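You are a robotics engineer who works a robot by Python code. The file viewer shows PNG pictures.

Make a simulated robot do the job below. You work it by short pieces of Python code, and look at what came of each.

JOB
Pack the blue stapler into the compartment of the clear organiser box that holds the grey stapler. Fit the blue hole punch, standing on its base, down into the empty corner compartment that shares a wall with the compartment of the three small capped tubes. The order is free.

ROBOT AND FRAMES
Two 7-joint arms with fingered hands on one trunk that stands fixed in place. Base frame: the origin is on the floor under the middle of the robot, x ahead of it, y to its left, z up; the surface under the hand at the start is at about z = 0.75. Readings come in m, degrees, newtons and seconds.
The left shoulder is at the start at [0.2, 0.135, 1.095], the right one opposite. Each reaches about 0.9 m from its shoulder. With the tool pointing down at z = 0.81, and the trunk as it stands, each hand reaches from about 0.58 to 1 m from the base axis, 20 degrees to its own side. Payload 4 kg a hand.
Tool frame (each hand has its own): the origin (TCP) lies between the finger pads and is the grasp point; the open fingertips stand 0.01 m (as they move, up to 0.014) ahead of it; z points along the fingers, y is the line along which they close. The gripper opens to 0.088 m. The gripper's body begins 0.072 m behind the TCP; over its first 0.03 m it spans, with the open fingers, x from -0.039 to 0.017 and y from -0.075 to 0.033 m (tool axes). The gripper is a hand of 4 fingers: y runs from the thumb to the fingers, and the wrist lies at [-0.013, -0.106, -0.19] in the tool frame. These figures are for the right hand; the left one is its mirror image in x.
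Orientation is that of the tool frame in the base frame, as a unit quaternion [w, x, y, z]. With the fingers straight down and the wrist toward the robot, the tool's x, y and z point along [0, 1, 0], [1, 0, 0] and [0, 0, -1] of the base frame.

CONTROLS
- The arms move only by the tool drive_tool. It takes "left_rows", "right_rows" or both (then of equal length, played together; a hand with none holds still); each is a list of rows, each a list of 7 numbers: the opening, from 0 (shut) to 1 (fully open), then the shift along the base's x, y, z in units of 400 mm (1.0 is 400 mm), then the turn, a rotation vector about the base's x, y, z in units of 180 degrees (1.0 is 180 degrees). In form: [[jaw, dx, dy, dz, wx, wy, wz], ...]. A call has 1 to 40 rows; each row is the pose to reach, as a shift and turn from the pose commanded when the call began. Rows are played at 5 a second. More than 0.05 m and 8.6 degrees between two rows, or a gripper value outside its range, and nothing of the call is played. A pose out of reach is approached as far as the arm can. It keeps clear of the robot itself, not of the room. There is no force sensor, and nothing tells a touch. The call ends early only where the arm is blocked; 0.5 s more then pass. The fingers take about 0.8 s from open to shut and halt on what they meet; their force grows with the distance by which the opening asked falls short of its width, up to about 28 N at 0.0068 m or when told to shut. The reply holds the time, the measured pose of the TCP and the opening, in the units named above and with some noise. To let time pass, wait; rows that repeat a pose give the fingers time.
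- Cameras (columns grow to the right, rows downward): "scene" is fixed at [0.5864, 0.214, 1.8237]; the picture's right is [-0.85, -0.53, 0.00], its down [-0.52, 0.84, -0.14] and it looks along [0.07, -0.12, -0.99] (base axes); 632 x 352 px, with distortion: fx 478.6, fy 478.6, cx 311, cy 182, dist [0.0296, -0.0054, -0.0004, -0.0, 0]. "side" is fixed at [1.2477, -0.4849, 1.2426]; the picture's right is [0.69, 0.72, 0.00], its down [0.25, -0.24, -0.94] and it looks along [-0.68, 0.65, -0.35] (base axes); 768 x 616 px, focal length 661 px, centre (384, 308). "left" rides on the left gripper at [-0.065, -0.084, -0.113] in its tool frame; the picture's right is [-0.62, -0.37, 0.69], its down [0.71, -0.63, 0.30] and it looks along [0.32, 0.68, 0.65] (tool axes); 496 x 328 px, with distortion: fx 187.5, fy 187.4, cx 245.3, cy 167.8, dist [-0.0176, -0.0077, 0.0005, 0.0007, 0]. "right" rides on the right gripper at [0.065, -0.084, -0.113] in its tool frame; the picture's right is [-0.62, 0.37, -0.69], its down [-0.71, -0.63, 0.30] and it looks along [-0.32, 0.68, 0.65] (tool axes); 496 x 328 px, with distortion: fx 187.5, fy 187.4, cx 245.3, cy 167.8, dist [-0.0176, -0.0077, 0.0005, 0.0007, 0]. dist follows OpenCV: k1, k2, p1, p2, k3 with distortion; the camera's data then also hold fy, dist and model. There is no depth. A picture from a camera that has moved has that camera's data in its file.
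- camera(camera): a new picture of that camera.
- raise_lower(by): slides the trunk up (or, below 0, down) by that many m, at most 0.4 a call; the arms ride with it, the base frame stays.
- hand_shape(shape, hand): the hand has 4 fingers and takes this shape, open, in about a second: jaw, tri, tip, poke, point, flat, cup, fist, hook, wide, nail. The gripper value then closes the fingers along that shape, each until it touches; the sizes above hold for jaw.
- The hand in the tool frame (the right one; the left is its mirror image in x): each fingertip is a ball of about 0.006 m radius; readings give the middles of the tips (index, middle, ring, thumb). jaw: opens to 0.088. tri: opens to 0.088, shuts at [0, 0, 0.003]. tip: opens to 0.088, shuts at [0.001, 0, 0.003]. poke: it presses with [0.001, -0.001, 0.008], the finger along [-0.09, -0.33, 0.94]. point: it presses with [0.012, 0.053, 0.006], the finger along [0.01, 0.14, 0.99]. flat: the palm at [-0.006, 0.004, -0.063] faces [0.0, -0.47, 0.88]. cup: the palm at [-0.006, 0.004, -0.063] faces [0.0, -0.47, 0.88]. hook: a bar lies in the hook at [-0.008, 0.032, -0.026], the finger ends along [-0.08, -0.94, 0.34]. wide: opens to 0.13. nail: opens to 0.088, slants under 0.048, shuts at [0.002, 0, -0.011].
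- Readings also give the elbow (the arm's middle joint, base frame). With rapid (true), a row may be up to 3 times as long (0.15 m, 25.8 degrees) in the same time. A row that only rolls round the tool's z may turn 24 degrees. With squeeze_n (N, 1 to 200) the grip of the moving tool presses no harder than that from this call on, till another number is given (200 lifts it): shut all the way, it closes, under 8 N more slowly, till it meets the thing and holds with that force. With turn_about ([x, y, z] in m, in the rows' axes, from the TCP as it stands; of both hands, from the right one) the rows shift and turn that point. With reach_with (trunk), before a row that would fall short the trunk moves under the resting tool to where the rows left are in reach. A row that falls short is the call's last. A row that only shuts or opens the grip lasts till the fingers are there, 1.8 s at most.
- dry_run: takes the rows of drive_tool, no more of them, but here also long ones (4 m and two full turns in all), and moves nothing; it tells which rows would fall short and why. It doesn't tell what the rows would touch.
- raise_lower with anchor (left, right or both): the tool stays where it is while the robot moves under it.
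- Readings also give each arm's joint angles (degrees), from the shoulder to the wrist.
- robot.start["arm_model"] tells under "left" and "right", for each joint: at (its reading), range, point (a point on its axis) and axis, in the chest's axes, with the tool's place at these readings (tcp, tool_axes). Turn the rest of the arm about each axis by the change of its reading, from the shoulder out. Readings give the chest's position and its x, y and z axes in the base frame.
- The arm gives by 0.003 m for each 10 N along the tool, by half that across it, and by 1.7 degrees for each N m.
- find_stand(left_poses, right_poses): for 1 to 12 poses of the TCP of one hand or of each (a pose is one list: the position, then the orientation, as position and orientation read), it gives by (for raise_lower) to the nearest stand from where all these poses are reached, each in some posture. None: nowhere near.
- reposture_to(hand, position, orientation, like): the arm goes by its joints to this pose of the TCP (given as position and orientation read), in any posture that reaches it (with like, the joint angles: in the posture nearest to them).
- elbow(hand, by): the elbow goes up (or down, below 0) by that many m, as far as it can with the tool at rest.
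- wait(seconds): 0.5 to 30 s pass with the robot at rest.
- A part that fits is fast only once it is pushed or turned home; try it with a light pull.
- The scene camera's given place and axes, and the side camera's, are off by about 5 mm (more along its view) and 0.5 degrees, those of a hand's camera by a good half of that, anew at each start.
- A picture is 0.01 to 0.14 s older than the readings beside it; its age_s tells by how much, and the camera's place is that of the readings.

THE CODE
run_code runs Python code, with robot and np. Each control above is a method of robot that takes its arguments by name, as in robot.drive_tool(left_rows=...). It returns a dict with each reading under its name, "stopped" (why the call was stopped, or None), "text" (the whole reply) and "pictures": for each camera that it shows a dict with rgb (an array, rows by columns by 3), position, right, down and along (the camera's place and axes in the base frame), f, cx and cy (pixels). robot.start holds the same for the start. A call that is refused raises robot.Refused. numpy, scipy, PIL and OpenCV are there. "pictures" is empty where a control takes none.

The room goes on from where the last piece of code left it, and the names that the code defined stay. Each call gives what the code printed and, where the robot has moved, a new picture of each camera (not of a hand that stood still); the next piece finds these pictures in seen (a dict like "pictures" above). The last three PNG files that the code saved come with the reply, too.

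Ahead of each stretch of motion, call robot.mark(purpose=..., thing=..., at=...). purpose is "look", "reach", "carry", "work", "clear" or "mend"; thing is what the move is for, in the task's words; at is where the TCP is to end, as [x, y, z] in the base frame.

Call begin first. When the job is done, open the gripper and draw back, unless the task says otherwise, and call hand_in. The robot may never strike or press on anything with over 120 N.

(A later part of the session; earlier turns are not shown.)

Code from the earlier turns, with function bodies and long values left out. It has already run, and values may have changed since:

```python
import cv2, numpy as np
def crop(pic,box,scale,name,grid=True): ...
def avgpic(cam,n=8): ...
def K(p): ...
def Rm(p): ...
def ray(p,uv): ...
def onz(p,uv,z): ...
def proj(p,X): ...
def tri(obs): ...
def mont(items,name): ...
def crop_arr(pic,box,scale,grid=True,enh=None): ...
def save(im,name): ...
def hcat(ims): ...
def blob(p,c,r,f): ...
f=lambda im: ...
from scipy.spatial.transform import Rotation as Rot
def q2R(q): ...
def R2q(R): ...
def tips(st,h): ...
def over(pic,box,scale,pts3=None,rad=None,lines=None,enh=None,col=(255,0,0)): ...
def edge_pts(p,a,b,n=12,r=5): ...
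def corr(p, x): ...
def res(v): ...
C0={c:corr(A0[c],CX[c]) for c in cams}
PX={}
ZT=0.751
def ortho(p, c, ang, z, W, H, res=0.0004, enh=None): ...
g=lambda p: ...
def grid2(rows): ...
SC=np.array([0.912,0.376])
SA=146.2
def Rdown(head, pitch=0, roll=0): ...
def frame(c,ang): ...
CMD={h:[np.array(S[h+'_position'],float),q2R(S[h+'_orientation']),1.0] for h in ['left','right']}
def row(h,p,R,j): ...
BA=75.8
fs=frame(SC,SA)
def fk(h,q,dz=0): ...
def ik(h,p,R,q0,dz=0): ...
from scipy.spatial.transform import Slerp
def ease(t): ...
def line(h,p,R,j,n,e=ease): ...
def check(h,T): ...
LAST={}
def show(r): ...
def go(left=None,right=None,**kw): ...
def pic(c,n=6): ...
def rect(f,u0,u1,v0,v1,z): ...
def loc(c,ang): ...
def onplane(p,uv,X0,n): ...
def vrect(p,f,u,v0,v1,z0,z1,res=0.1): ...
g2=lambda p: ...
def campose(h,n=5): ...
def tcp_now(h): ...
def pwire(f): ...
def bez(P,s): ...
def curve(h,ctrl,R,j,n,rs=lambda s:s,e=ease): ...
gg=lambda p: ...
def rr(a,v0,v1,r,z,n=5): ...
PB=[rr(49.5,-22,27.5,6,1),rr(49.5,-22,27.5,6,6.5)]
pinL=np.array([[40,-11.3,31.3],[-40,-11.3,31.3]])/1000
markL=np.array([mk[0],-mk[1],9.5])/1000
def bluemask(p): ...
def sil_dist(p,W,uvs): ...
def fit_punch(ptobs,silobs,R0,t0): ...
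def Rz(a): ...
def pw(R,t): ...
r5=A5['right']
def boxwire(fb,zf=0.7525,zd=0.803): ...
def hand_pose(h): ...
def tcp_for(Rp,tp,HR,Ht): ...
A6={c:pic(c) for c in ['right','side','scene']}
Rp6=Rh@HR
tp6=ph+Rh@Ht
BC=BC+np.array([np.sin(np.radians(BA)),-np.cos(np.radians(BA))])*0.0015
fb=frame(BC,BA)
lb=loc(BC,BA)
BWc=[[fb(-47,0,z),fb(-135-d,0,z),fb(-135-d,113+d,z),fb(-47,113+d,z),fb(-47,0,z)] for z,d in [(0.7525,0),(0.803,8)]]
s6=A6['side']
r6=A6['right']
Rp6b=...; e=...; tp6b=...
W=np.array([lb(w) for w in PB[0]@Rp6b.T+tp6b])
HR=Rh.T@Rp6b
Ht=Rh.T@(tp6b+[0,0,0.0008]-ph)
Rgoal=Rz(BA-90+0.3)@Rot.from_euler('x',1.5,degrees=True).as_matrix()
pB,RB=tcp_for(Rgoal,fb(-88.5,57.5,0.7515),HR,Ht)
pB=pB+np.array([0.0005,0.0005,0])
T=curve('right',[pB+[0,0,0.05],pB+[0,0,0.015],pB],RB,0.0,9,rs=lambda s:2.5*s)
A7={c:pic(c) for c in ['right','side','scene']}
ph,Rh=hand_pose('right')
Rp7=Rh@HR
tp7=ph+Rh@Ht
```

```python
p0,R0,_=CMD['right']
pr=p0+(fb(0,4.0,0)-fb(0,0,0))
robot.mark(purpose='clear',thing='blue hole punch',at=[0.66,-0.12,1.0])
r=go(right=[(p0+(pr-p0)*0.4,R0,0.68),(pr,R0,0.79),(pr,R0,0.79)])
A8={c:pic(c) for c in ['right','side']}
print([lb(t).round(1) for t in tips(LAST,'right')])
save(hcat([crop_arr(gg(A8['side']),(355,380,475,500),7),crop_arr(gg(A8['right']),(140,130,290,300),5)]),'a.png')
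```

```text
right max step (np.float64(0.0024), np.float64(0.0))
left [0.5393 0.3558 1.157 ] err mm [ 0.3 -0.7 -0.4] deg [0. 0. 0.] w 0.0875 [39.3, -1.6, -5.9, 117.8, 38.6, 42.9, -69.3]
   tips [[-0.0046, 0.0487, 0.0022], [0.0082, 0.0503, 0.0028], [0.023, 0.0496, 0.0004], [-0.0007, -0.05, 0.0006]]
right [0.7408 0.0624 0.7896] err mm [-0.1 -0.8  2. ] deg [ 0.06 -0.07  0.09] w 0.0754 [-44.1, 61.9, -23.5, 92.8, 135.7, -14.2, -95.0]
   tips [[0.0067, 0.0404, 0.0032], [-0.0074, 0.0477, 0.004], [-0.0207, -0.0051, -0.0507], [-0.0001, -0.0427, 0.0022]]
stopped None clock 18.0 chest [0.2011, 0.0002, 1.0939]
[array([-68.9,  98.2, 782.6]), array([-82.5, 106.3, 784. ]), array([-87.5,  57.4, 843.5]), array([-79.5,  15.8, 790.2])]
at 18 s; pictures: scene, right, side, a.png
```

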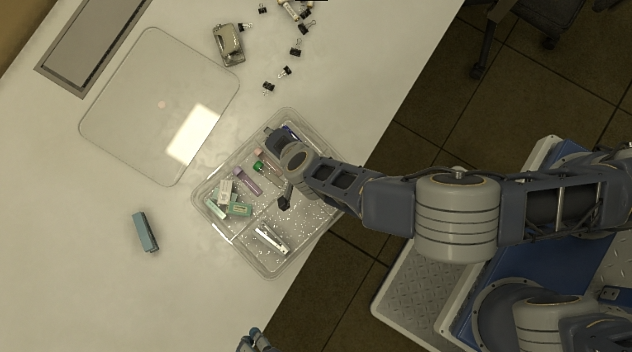

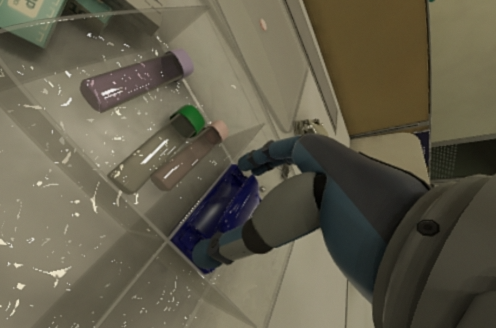

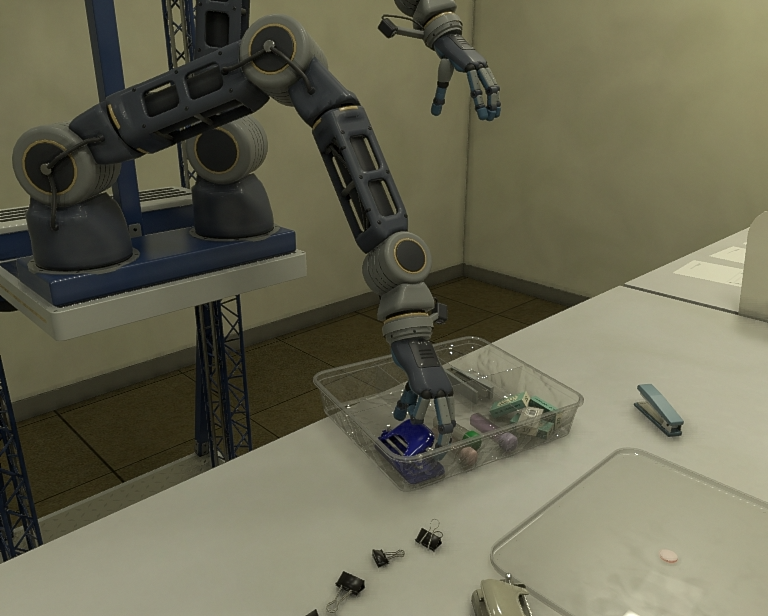

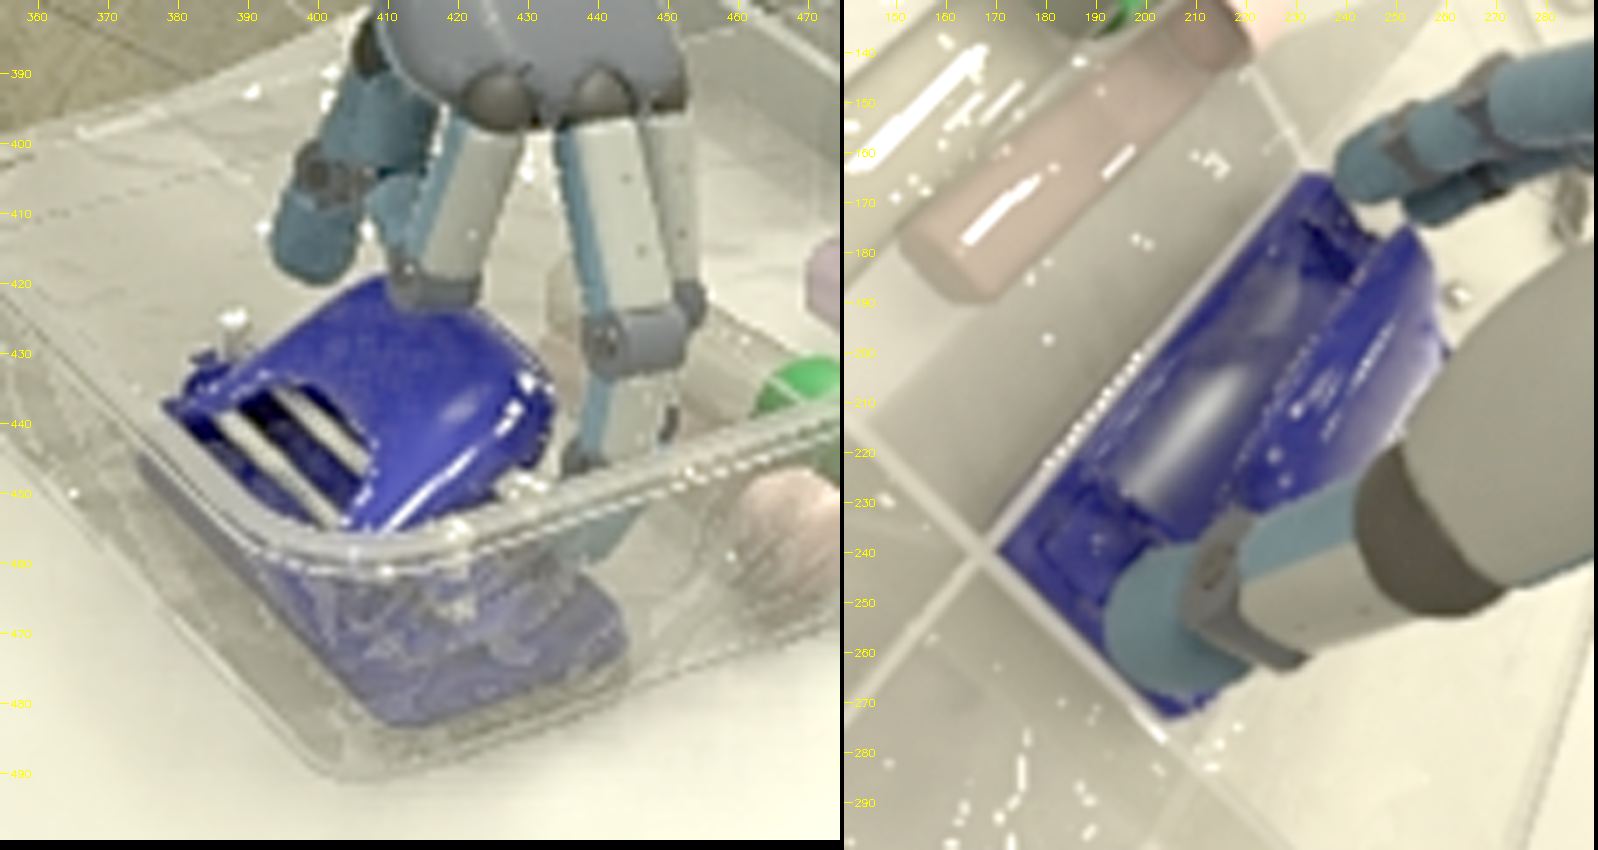

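```python
p0,R0,_=CMD['right']
pe=np.array([0.66,-0.12,0.98])
T=curve('right',[p0+[0,0,0.09],p0+[0,0,0.15],pe],Rdown(0),0.79,11,rs=lambda s:(s-0.25)/0.75)
print([t[0].round(3).tolist() for t in T],check('right',T))
T=curve('right',[p0+[0,0,0.09],p0+[0,0,0.15],pe],Rdown(0),0.79,12,rs=lambda s:(s-0.25)/0.75)
print(check('right',T))
print(robot.dry_run(right_rows=[row('right',*t) for t in T])['text'])
r=go(right=T)
A9={c:pic(c) for c in ['right','side','scene']}
save(hcat([crop_arr(A9['scene'],(180,95,375,290),5,enh=(20,220)),crop_arr(gg(A9['side']),(355,380,475,500),7)]),'a.png')
```

```text
[[0.741, 0.063, 0.793], [0.741, 0.063, 0.808], [0.74, 0.062, 0.832], [0.739, 0.059, 0.859], [0.734, 0.049, 0.888], [0.726, 0.029, 0.915], [0.712, -0.002, 0.938], [0.695, -0.041, 0.956], [0.678, -0.08, 0.97], [0.665, -0.109, 0.977], [0.66, -0.12, 0.98]] (np.float64(0.0463), np.float64(3.05))
(np.float64(0.0429), np.float64(2.78))
every row is in reach
right fingertips at the last pose, as now bent (base frame): [[0.7, -0.113, 0.978], [0.708, -0.127, 0.977], [0.655, -0.141, 1.032], [0.617, -0.12, 0.978]]
right max step (np.float64(0.0429), np.float64(2.78))
left [0.5393 0.3554 1.1568] err mm [ 0.3 -1.1 -0.6] deg [0. 0. 0.] w 0.0875 [39.3, -1.6, -5.9, 117.8, 38.6, 42.8, -69.3]
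   tips [[-0.0046, 0.0487, 0.0022], [0.0082, 0.0503, 0.0028], [0.023, 0.0496, 0.0004], [-0.0007, -0.05, 0.0006]]
right [ 0.6598 -0.1203  0.9808] err mm [-0.2 -0.3  0.8] deg [-0.16 -0.   -0.08] w 0.0702 [-26.1, 21.3, -29.8, 129.2, 120.9, 10.9, -116.5]
   tips [[0.0067, 0.0404, 0.0032], [-0.007, 0.0406, 0.0039], [-0.0212, -0.0056, -0.046], [0.0004, -0.0416, 0.0031]]
stopped None clock 20.9 chest [0.201, -0.0001, 1.094]
at 21 s; pictures: scene, right, side, a.png
```

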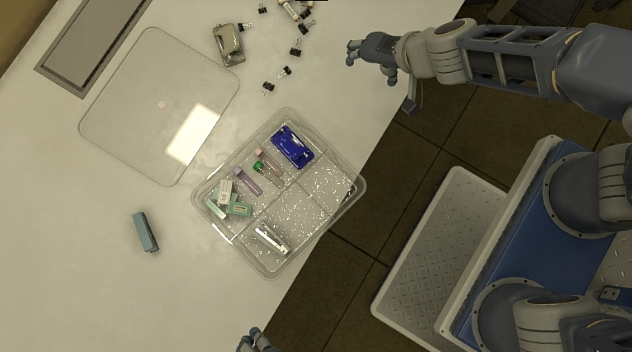

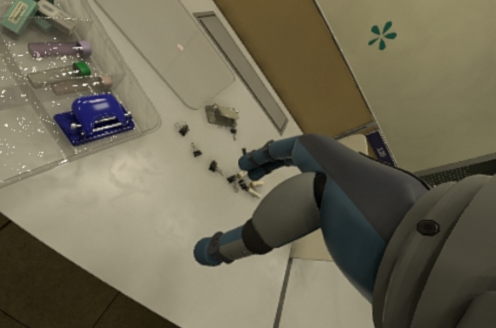

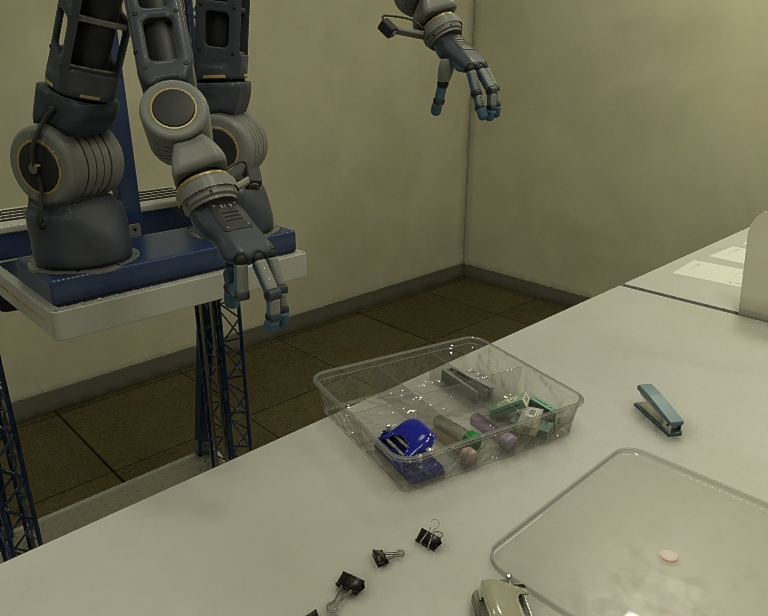

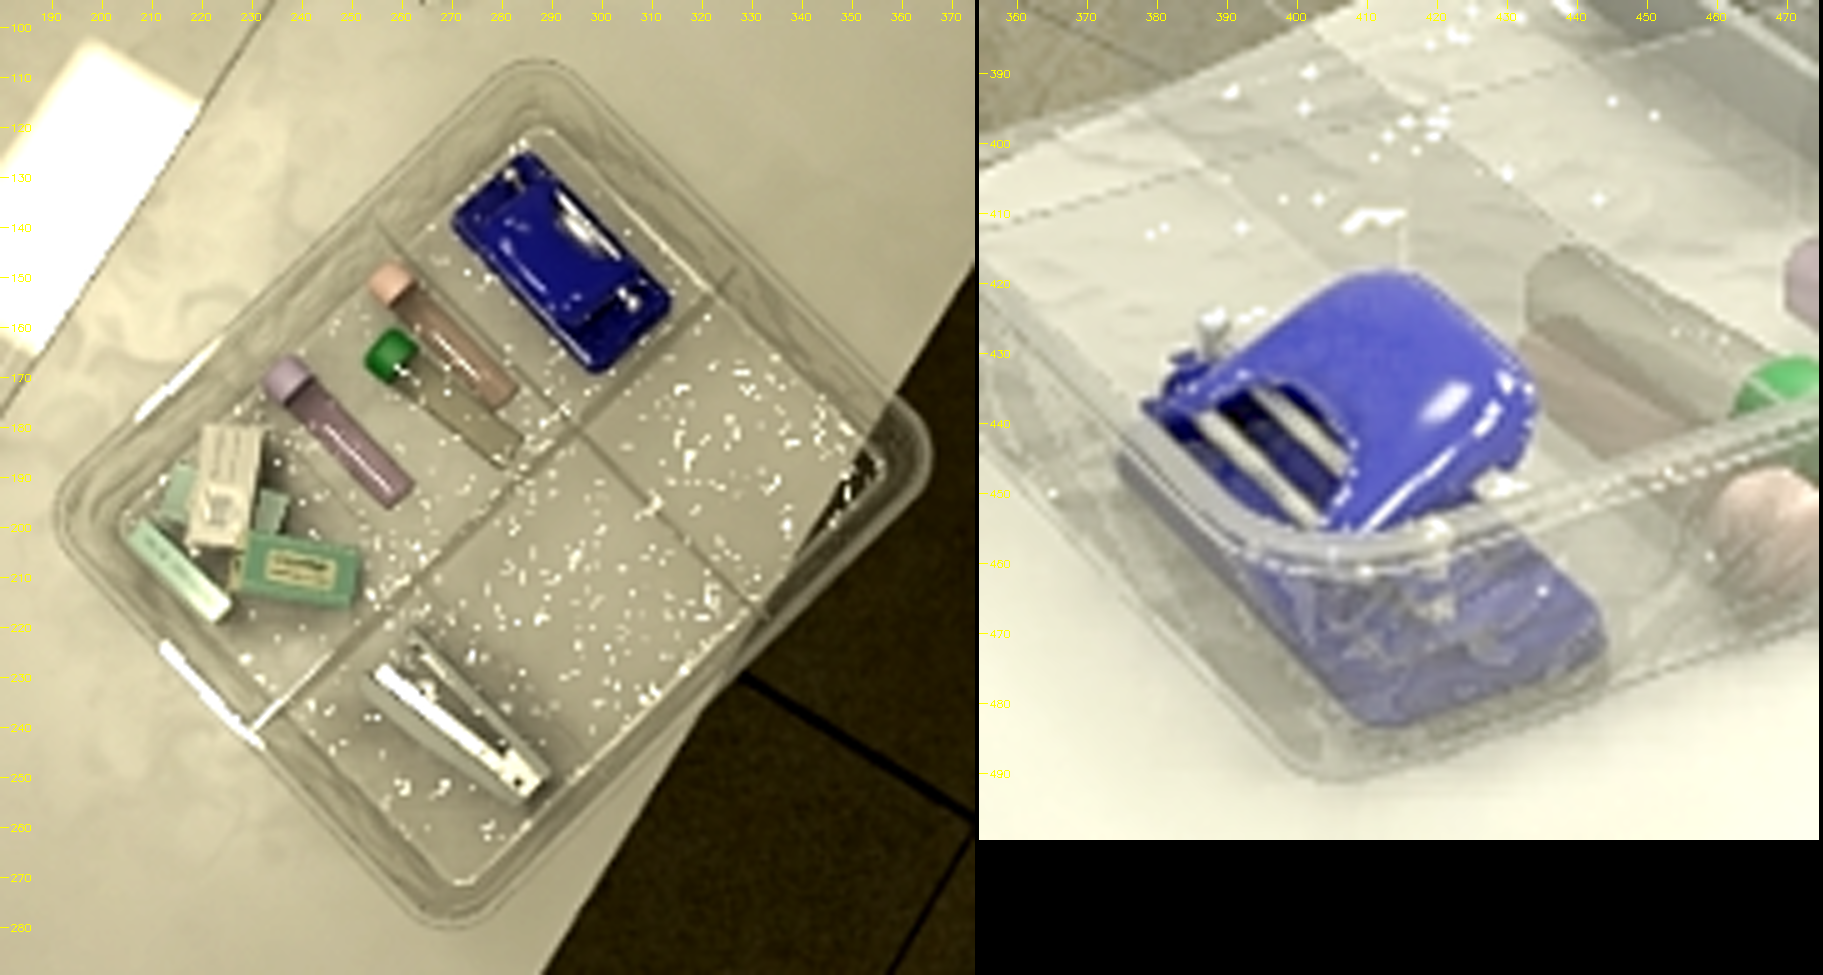

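```python
def vrect2(p,fn,a0,a1,z0,z1,res=0.1):
    vs=np.arange(a0,a1,res); zs=np.arange(z1,z0,-res)
    V,Z=np.meshgrid(vs,zs); o=fn(0); ev=fn(1)-o
    X=o+V[...,None]*ev+Z[...,None]*np.array([0,0,.001])
    uv=proj(p,X.reshape(-1,3)).reshape(*V.shape,2).astype(np.float32)
    im=cv2.remap(p['rgb'],uv[...,0].copy(),uv[...,1].copy(),cv2.INTER_CUBIC).copy()
    for v in range(int(np.ceil(a0/10))*10,int(a1),10):
        cv2.putText(im,str(v),(int((v-a0)/res)-8,12),cv2.FONT_HERSHEY_SIMPLEX,0.4,(255,255,0),1)
        for z in range(int(np.ceil(z0/5))*5,int(z1),5): cv2.circle(im,(int((v-a0)/res),int((z1-z)/res)),1,(255,0,0),-1)
    for z in range(int(np.ceil(z0/10))*10,int(z1),10): cv2.putText(im,str(z),(2,int((z1-z)/res)+4),cv2.FONT_HERSHEY_SIMPLEX,0.4,(255,255,0),1)
    return im
ls=loc(SC,SA)
for k in ['stH1','stH2','stF1','stF2']: print(k,ls(PX[k]).round(1))
save(np.vstack([vrect2(g(A9['side']),lambda a:fs(a,-10,0),-60,60,745,795),vrect2(g(C0['left']),lambda a:fs(a,-10,0),-60,60,745,795)]),'a.png')
cc=fb(100,-60,0)[:2]
save(grid2([[ortho(p,cc,BA,z,0.13,0.15,0.0003,enh=e) for p,e in [(A9['scene'],(60,230)),(C0['left'],(40,200)),(A9['side'],(30,170))]] for z in [0.773,0.805]]),'b.png')
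save(crop_arr(gg(A9['side']),(425,340,535,415),12),'c.png')
```

```text
stH1 [-44.1   9.9 775.3]
stH2 [-44.1  -9.4 774.5]
stF1 [ 43.4  10.  786.9]
stF2 [ 43.9  -9.3 785.9]
at 21 s; pictures: a.png, b.png, c.png
```

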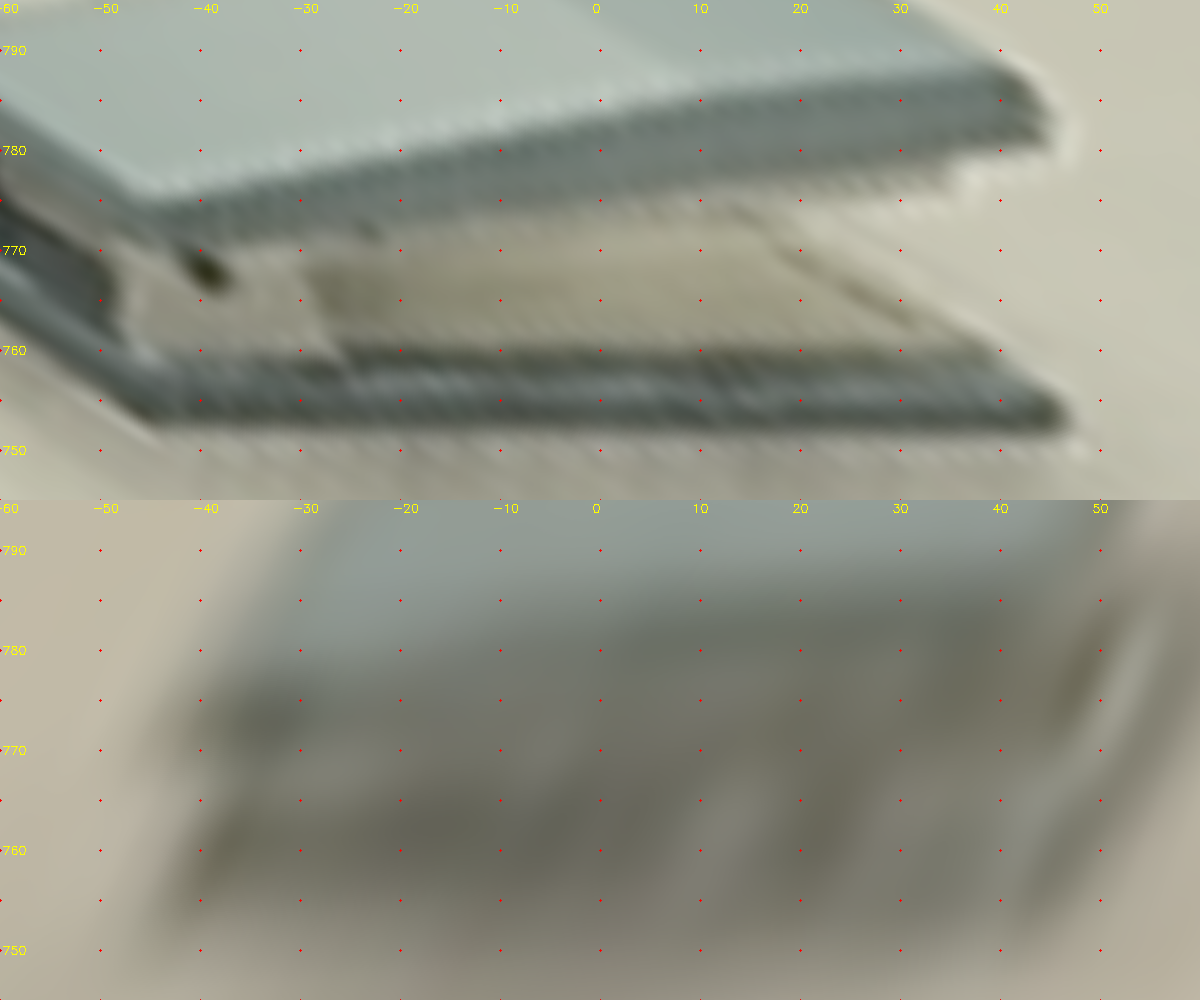

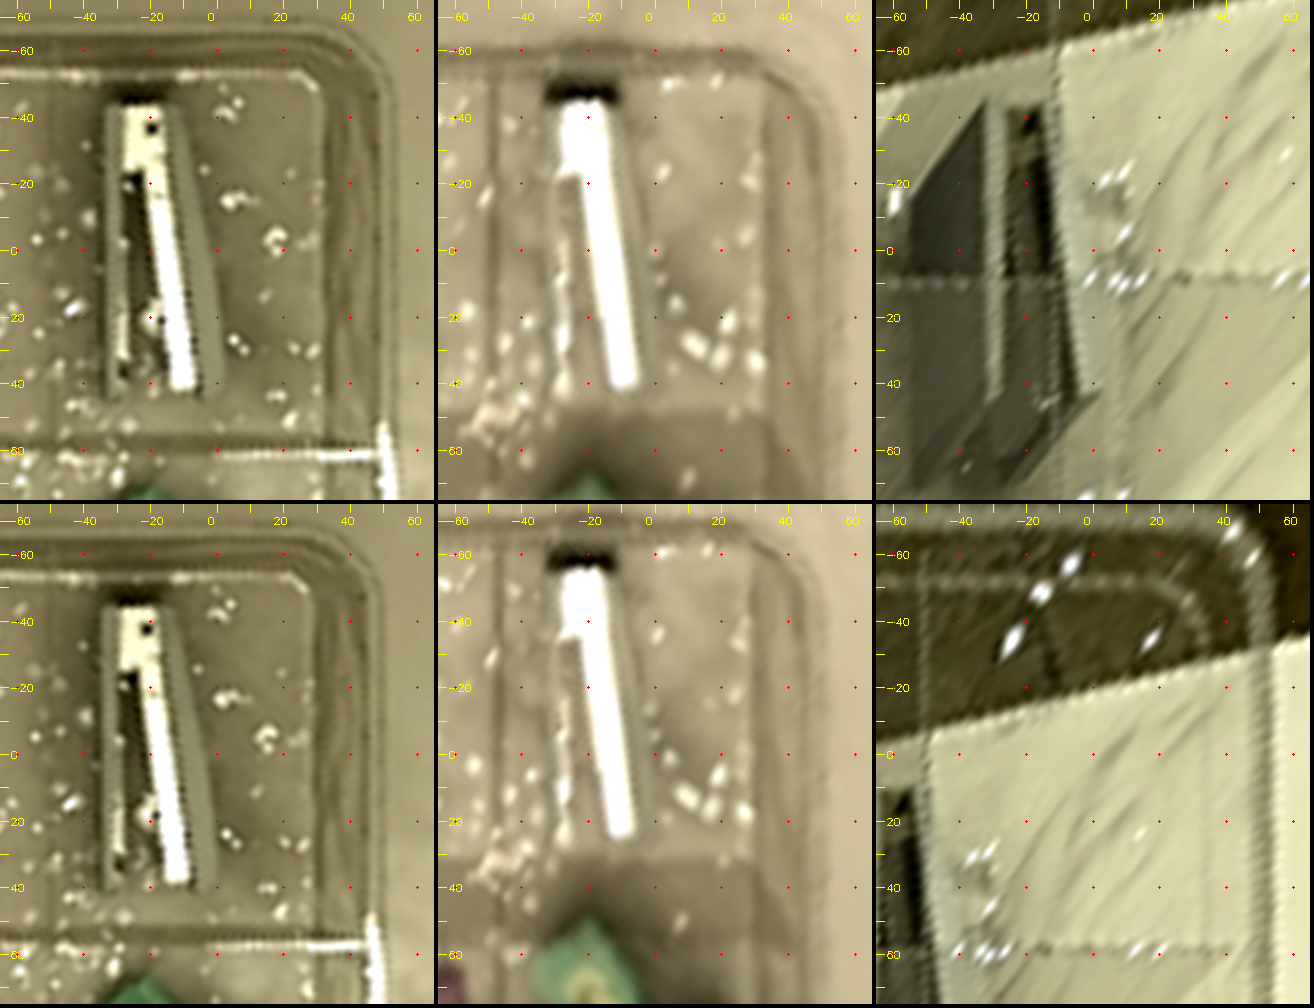

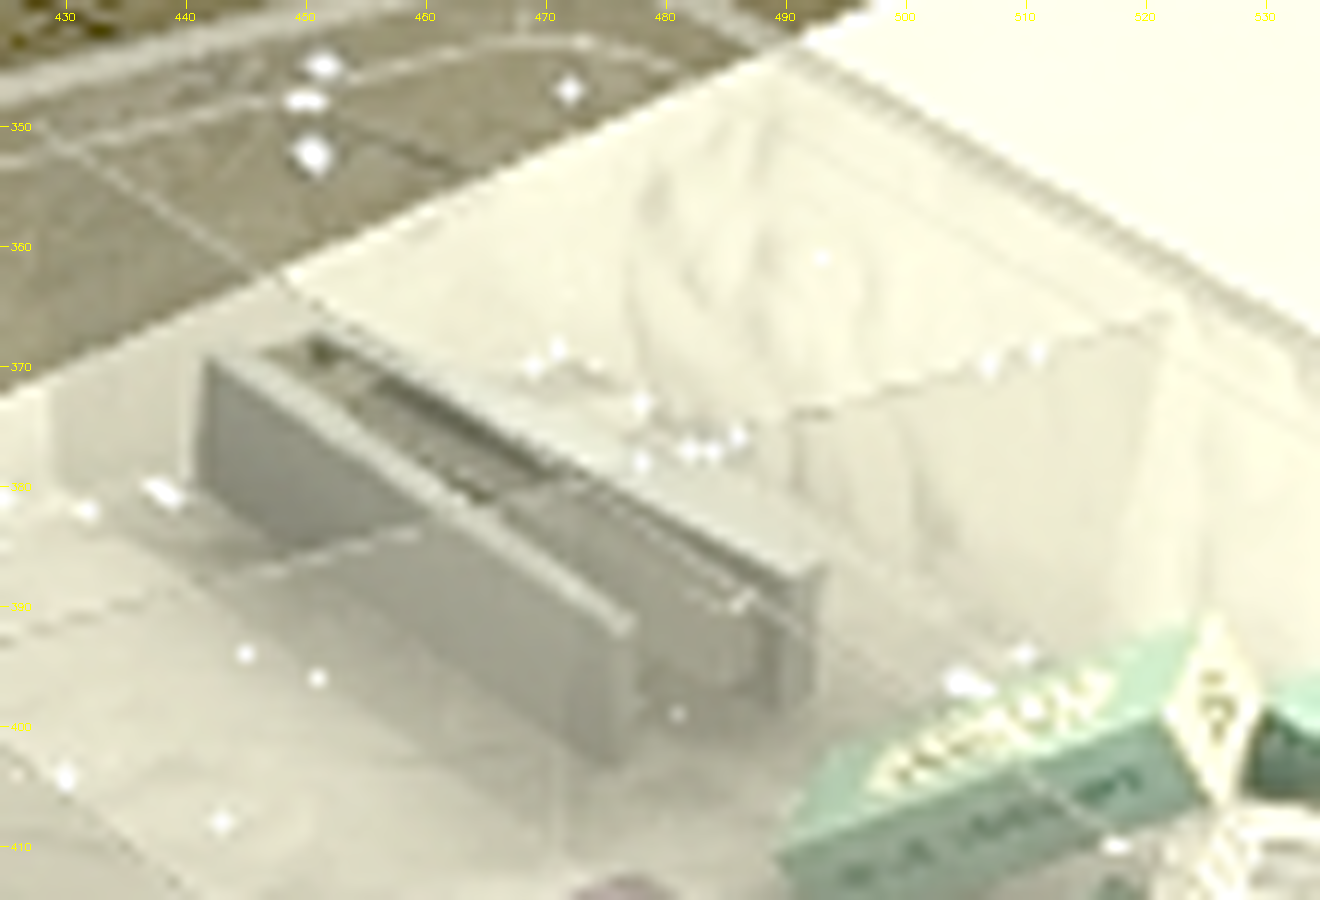

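```python
def trap(t,a=0.3):
    # smooth start and stop with a level middle
    def F(x): return (x-a/np.pi*np.sin(np.pi*x/a))/2
    tot=1-a
    if t<a: return F(t)/tot
    if t>1-a: return 1-F(1-t)/tot
    return (a/2+t-a)/tot
def arcpath(h,ctrl,R,jaws,n,rs=lambda s:s,e=trap):
    p0,R0,j0=CMD[h]; sl=Slerp([0,1],Rot.from_matrix([R0,R]))
    ss=np.linspace(0,1,400); Pp=np.array([bez([p0]+list(ctrl),s) for s in ss]); L=np.r_[0,np.cumsum(np.linalg.norm(np.diff(Pp,axis=0),axis=1))]; L/=L[-1]
    out=[]
    for i in range(n):
        s=min(1,e((i+1)/n)); out.append((bez([p0]+list(ctrl),np.interp(s,L,ss)),sl(float(np.clip(rs(s),0,1))).as_matrix(),float(jaws[i]) if np.ndim(jaws) else jaws))
    return out
gs=fs(10,0.3,0.783); pre=fs(10,0.3,0.82); RS=Rdown(SA-90)
n=17
jw=np.interp(np.arange(n),[3,13],[1,0.52])
T=arcpath('left',[pre+[-0.16,-0.01,0.19],pre+[-0.01,0,0.09],pre],RS,jw,n,rs=lambda s:s/0.9)
print(check('left',T))
rest=[(gs,RS,.5),(gs+[-0.01,0,0.06],RS,.2),(fb(109,-68,0.85),Rdown(BA+8,pitch=-10),.2),(fb(109,-68,0.785),Rdown(BA+8,pitch=-10),.2)]
print(Rdown(BA+8,pitch=-10)[:,2])
print(robot.dry_run(left_rows=[row('left',*t) for t in T+rest])['text'])
rest=[(gs,RS,.5),(gs+[-0.01,0,0.06],RS,.2),(fb(109,-68,0.85),Rdown(BA+8,pitch=10),.2),(fb(109,-68,0.785),Rdown(BA+8,pitch=10),.2)]
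print(robot.dry_run(left_rows=[row('left',*t) for t in T+rest])['text'])
```

```text
(np.float64(0.0426), np.float64(5.25))
[ 0.0188  0.1726 -0.9848]
every row is in reach
left fingertips at the last pose, as now bent (base frame): [[0.673, 0.321, 0.792], [0.659, 0.324, 0.791], [0.645, 0.325, 0.794], [0.657, 0.225, 0.776]]
every row is in reach
left fingertips at the last pose, as now bent (base frame): [[0.673, 0.321, 0.775], [0.659, 0.323, 0.774], [0.645, 0.325, 0.777], [0.657, 0.225, 0.793]]
at 21 s; pictures: scene, side
```

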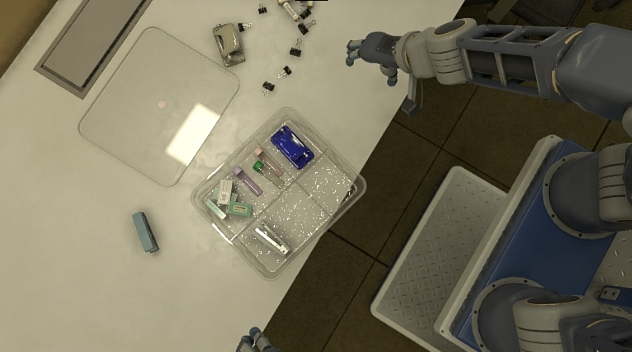

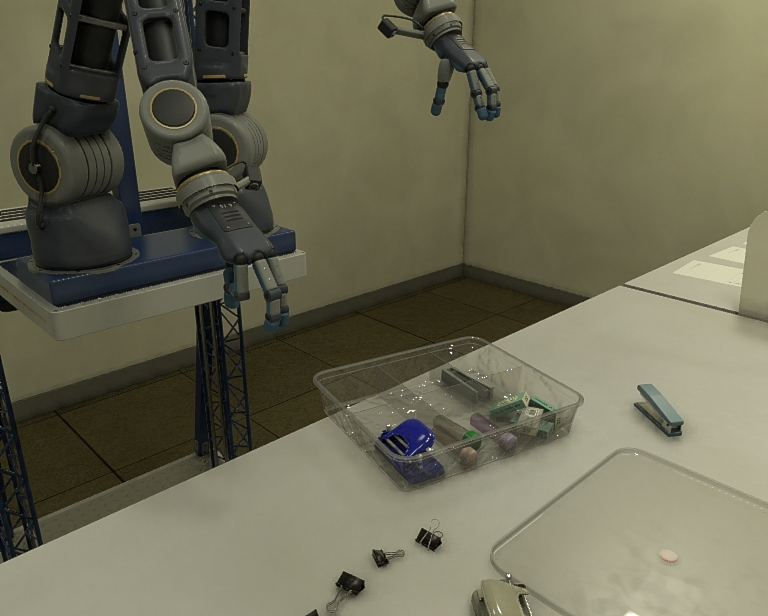

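```python
robot.mark(purpose='reach',thing='blue stapler',at=[float(x) for x in gs])
r=go(left=T)
B1={c:pic(c) for c in ['left','side','scene']}
def swire(f,z0=ZT):
    top=lambda v:[f(-44,v,z0+.0235),f(10,v,z0+.034),f(43,v,z0+.0358)]
    return [rect(f,-45,47,-10.3,10.3,z0+.001),top(-9.7),top(9.7),[top(-9.7)[0],top(9.7)[0]],[top(-9.7)[2],top(9.7)[2]]]
tl_=tips(LAST,'left'); print([ls(t).round(1) for t in tl_])
save(hcat([over(g(B1['side']),(590,290,720,450),6,tl_,0.006,lines=swire(fs)),over(g(B1['left']),(200,130,340,290),6,lines=swire(fs))]),'a.png')
```

```text
left max step (np.float64(0.0426), np.float64(5.25))
left [0.9028 0.3819 0.8205] err mm [-1.1  0.1  0.5] deg [ 0.14  0.08 -0.28] w 0.0451 [-1.4, 83.7, -50.1, 44.8, 32.2, 35.2, 36.9]
   tips [[-0.0053, 0.0295, 0.0045], [0.009, 0.0292, 0.0034], [0.0229, 0.0292, 0.0001], [-0.0001, -0.0286, 0.0022]]
right [ 0.6597 -0.1205  0.9814] err mm [-0.3 -0.5  1.4] deg [-0.16 -0.   -0.08] w 0.0702 [-26.2, 21.2, -29.7, 129.2, 120.9, 10.7, -116.6]
   tips [[0.0067, 0.0404, 0.0032], [-0.007, 0.0406, 0.0039], [-0.0212, -0.0056, -0.046], [0.0004, -0.0416, 0.0031]]
stopped None clock 25.1 chest [0.2022, 0.0004, 1.0941]
[array([  5.5,  29.3, 816. ]), array([ 19.8,  29. , 817.2]), array([ 33.7,  29.1, 820.5]), array([ 11. , -28.8, 818.3])]
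at 25 s; pictures: scene, left, side, a.png
```

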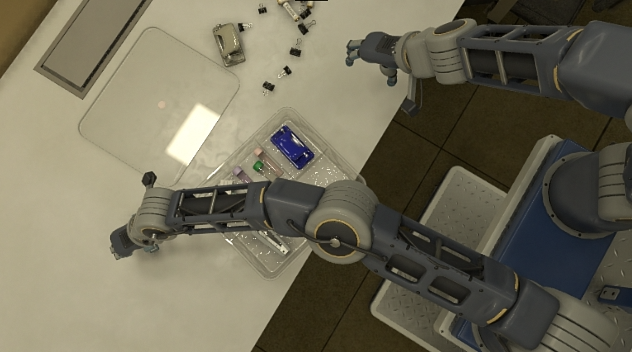

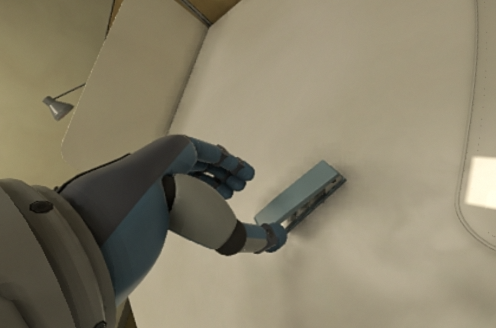

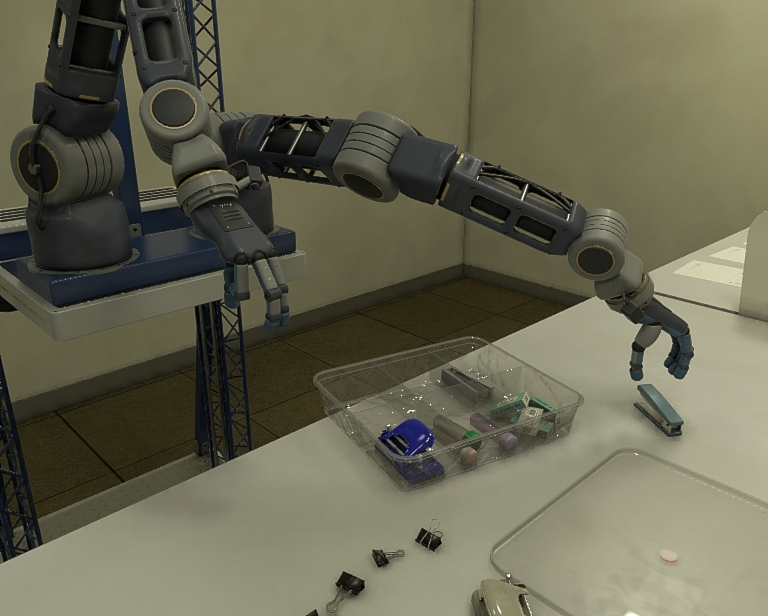

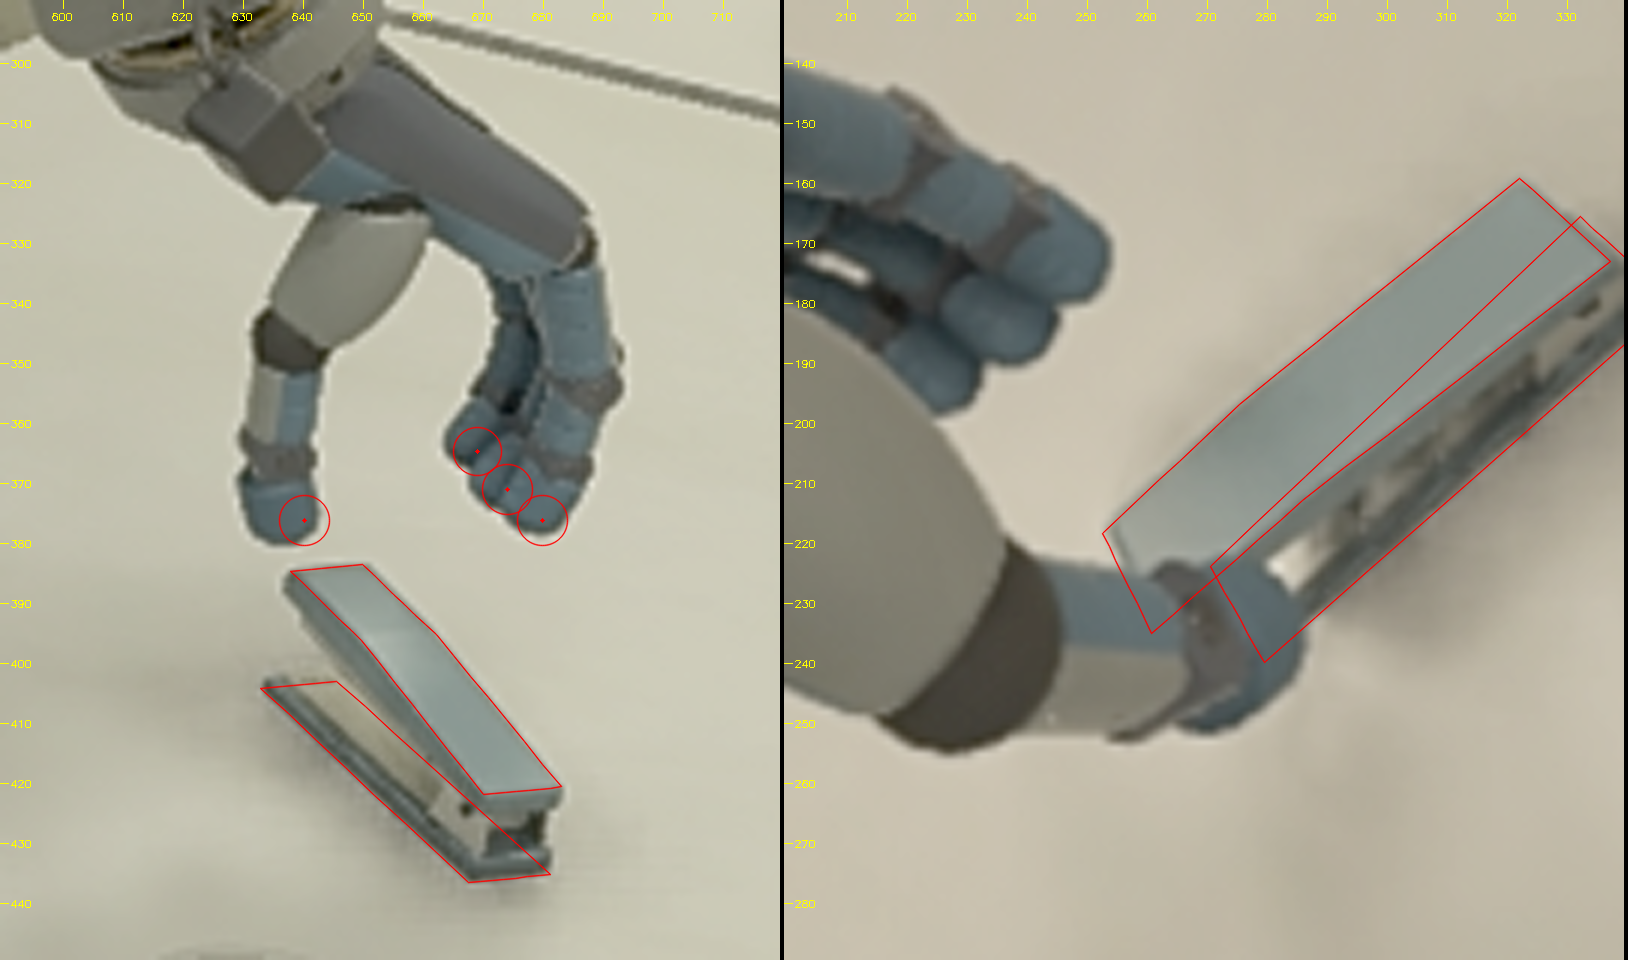

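```python
gs=fs(9,0.3,0.783)
r=go(left=line('left',gs,RS,CMD['left'][2],5))
B2={c:pic(c) for c in ['left','side']}
tl_=tips(LAST,'left'); print([ls(t).round(1) for t in tl_])
save(hcat([over(g(B2['side']),(590,320,720,450),6,tl_,0.006,lines=swire(fs)),over(g(B2['left']),(200,130,350,290),6,lines=swire(fs))]),'a.png')
```

```text
left max step (np.float64(0.0114), np.float64(0.0))
left [0.9026 0.3812 0.7837] err mm [-2.1 -0.1  0.7] deg [ 0.14  0.08 -0.28] w 0.0451 [-0.1, 88.4, -50.5, 40.3, 31.9, 34.7, 39.9]
   tips [[-0.0053, 0.0295, 0.0045], [0.009, 0.0292, 0.0034], [0.0229, 0.0292, 0.0001], [-0.0001, -0.0286, 0.0022]]
right [ 0.6598 -0.1205  0.9814] err mm [-0.2 -0.5  1.4] deg [-0.16 -0.   -0.08] w 0.0702 [-26.2, 21.2, -29.8, 129.2, 120.9, 10.7, -116.6]
   tips [[0.0067, 0.0404, 0.0032], [-0.007, 0.0406, 0.0039], [-0.0212, -0.0056, -0.046], [0.0004, -0.0416, 0.0031]]
stopped None clock 26.5 chest [0.2022, 0.0004, 1.0941]
[array([  5.3,  28.6, 779.2]), array([ 19.6,  28.3, 780.4]), array([ 33.5,  28.4, 783.7]), array([ 10.7, -29.5, 781.5])]
at 26 s; pictures: scene, left, side, a.png
```

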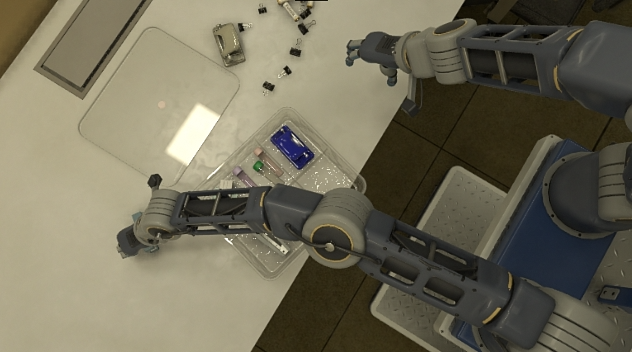

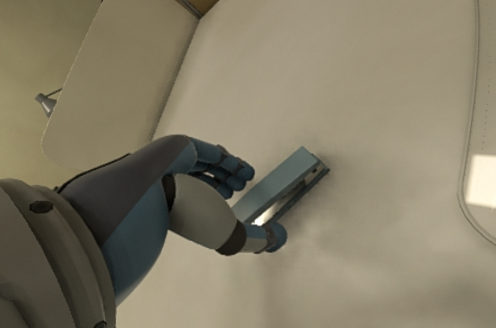

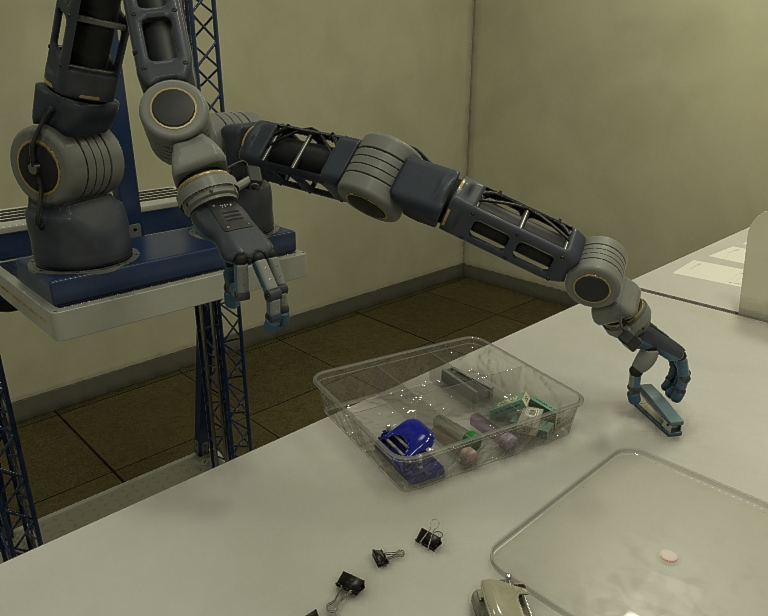

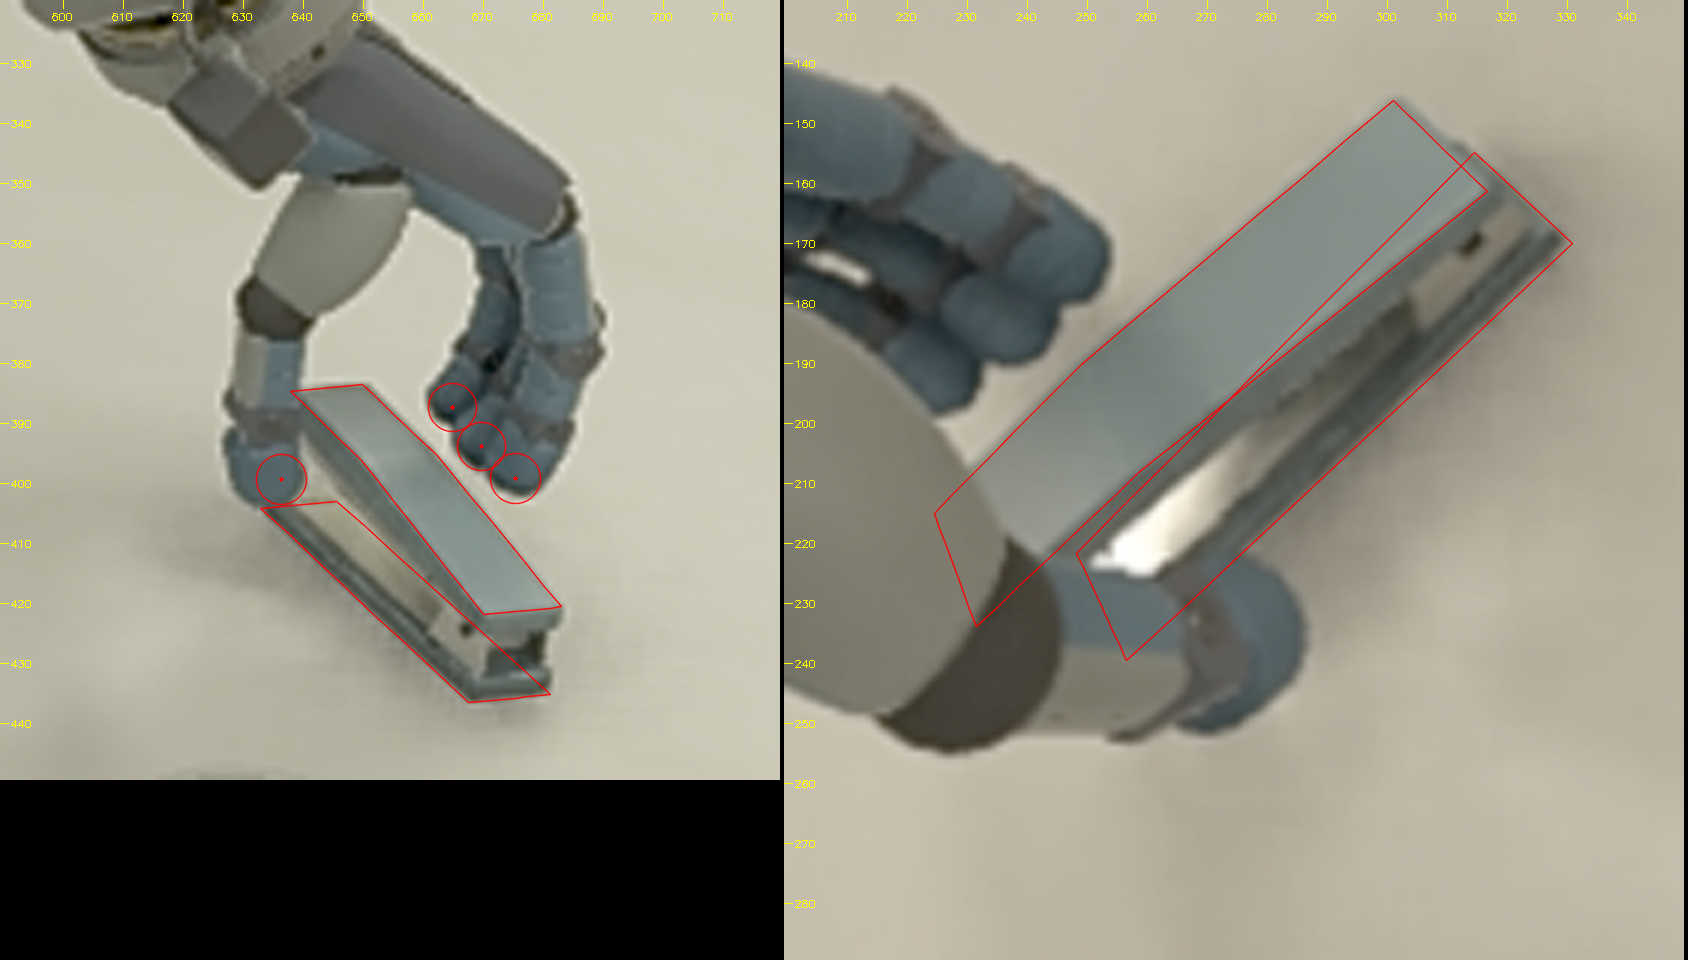

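```python
r=go(left=[(gs,RS,0.0)],squeeze_n=12)
B3={c:pic(c) for c in ['left','side','scene']}
tl_=tips(LAST,'left'); print([ls(t).round(1) for t in tl_])
save(hcat([over(g(B3['side']),(610,335,700,445),9,tl_,0.006,lines=swire(fs)),over(g(B3['left']),(200,130,350,290),6,lines=swire(fs))]),'a.png')
```

```text
left max step (np.float64(0.0), np.float64(0.0))
left [0.9046 0.3811 0.7847] err mm [-0.1 -0.2  1.7] deg [ 0.14  0.08 -0.28] w 0.0142 [-0.1, 88.3, -50.4, 40.3, 31.9, 34.7, 39.8]
   tips [[-0.0051, 0.0098, 0.0039], [0.0091, 0.0103, 0.0023], [0.0224, 0.0085, 0.0013], [-0.0008, -0.019, 0.0027]]
right [ 0.6597 -0.1205  0.9814] err mm [-0.3 -0.5  1.4] deg [-0.16 -0.   -0.08] w 0.0702 [-26.2, 21.2, -29.8, 129.2, 120.9, 10.7, -116.6]
   tips [[0.0067, 0.0404, 0.0032], [-0.007, 0.0406, 0.0039], [-0.0212, -0.0056, -0.046], [0.0004, -0.0416, 0.0031]]
stopped None clock 28.2 chest [0.2022, 0.0004, 1.0941]
[array([  3.8,   9.9, 780.8]), array([ 18. ,  10.5, 782.4]), array([ 31.3,   8.7, 783.5]), array([  8.3, -18.9, 782. ])]
at 28 s; pictures: scene, left, side, a.png
```

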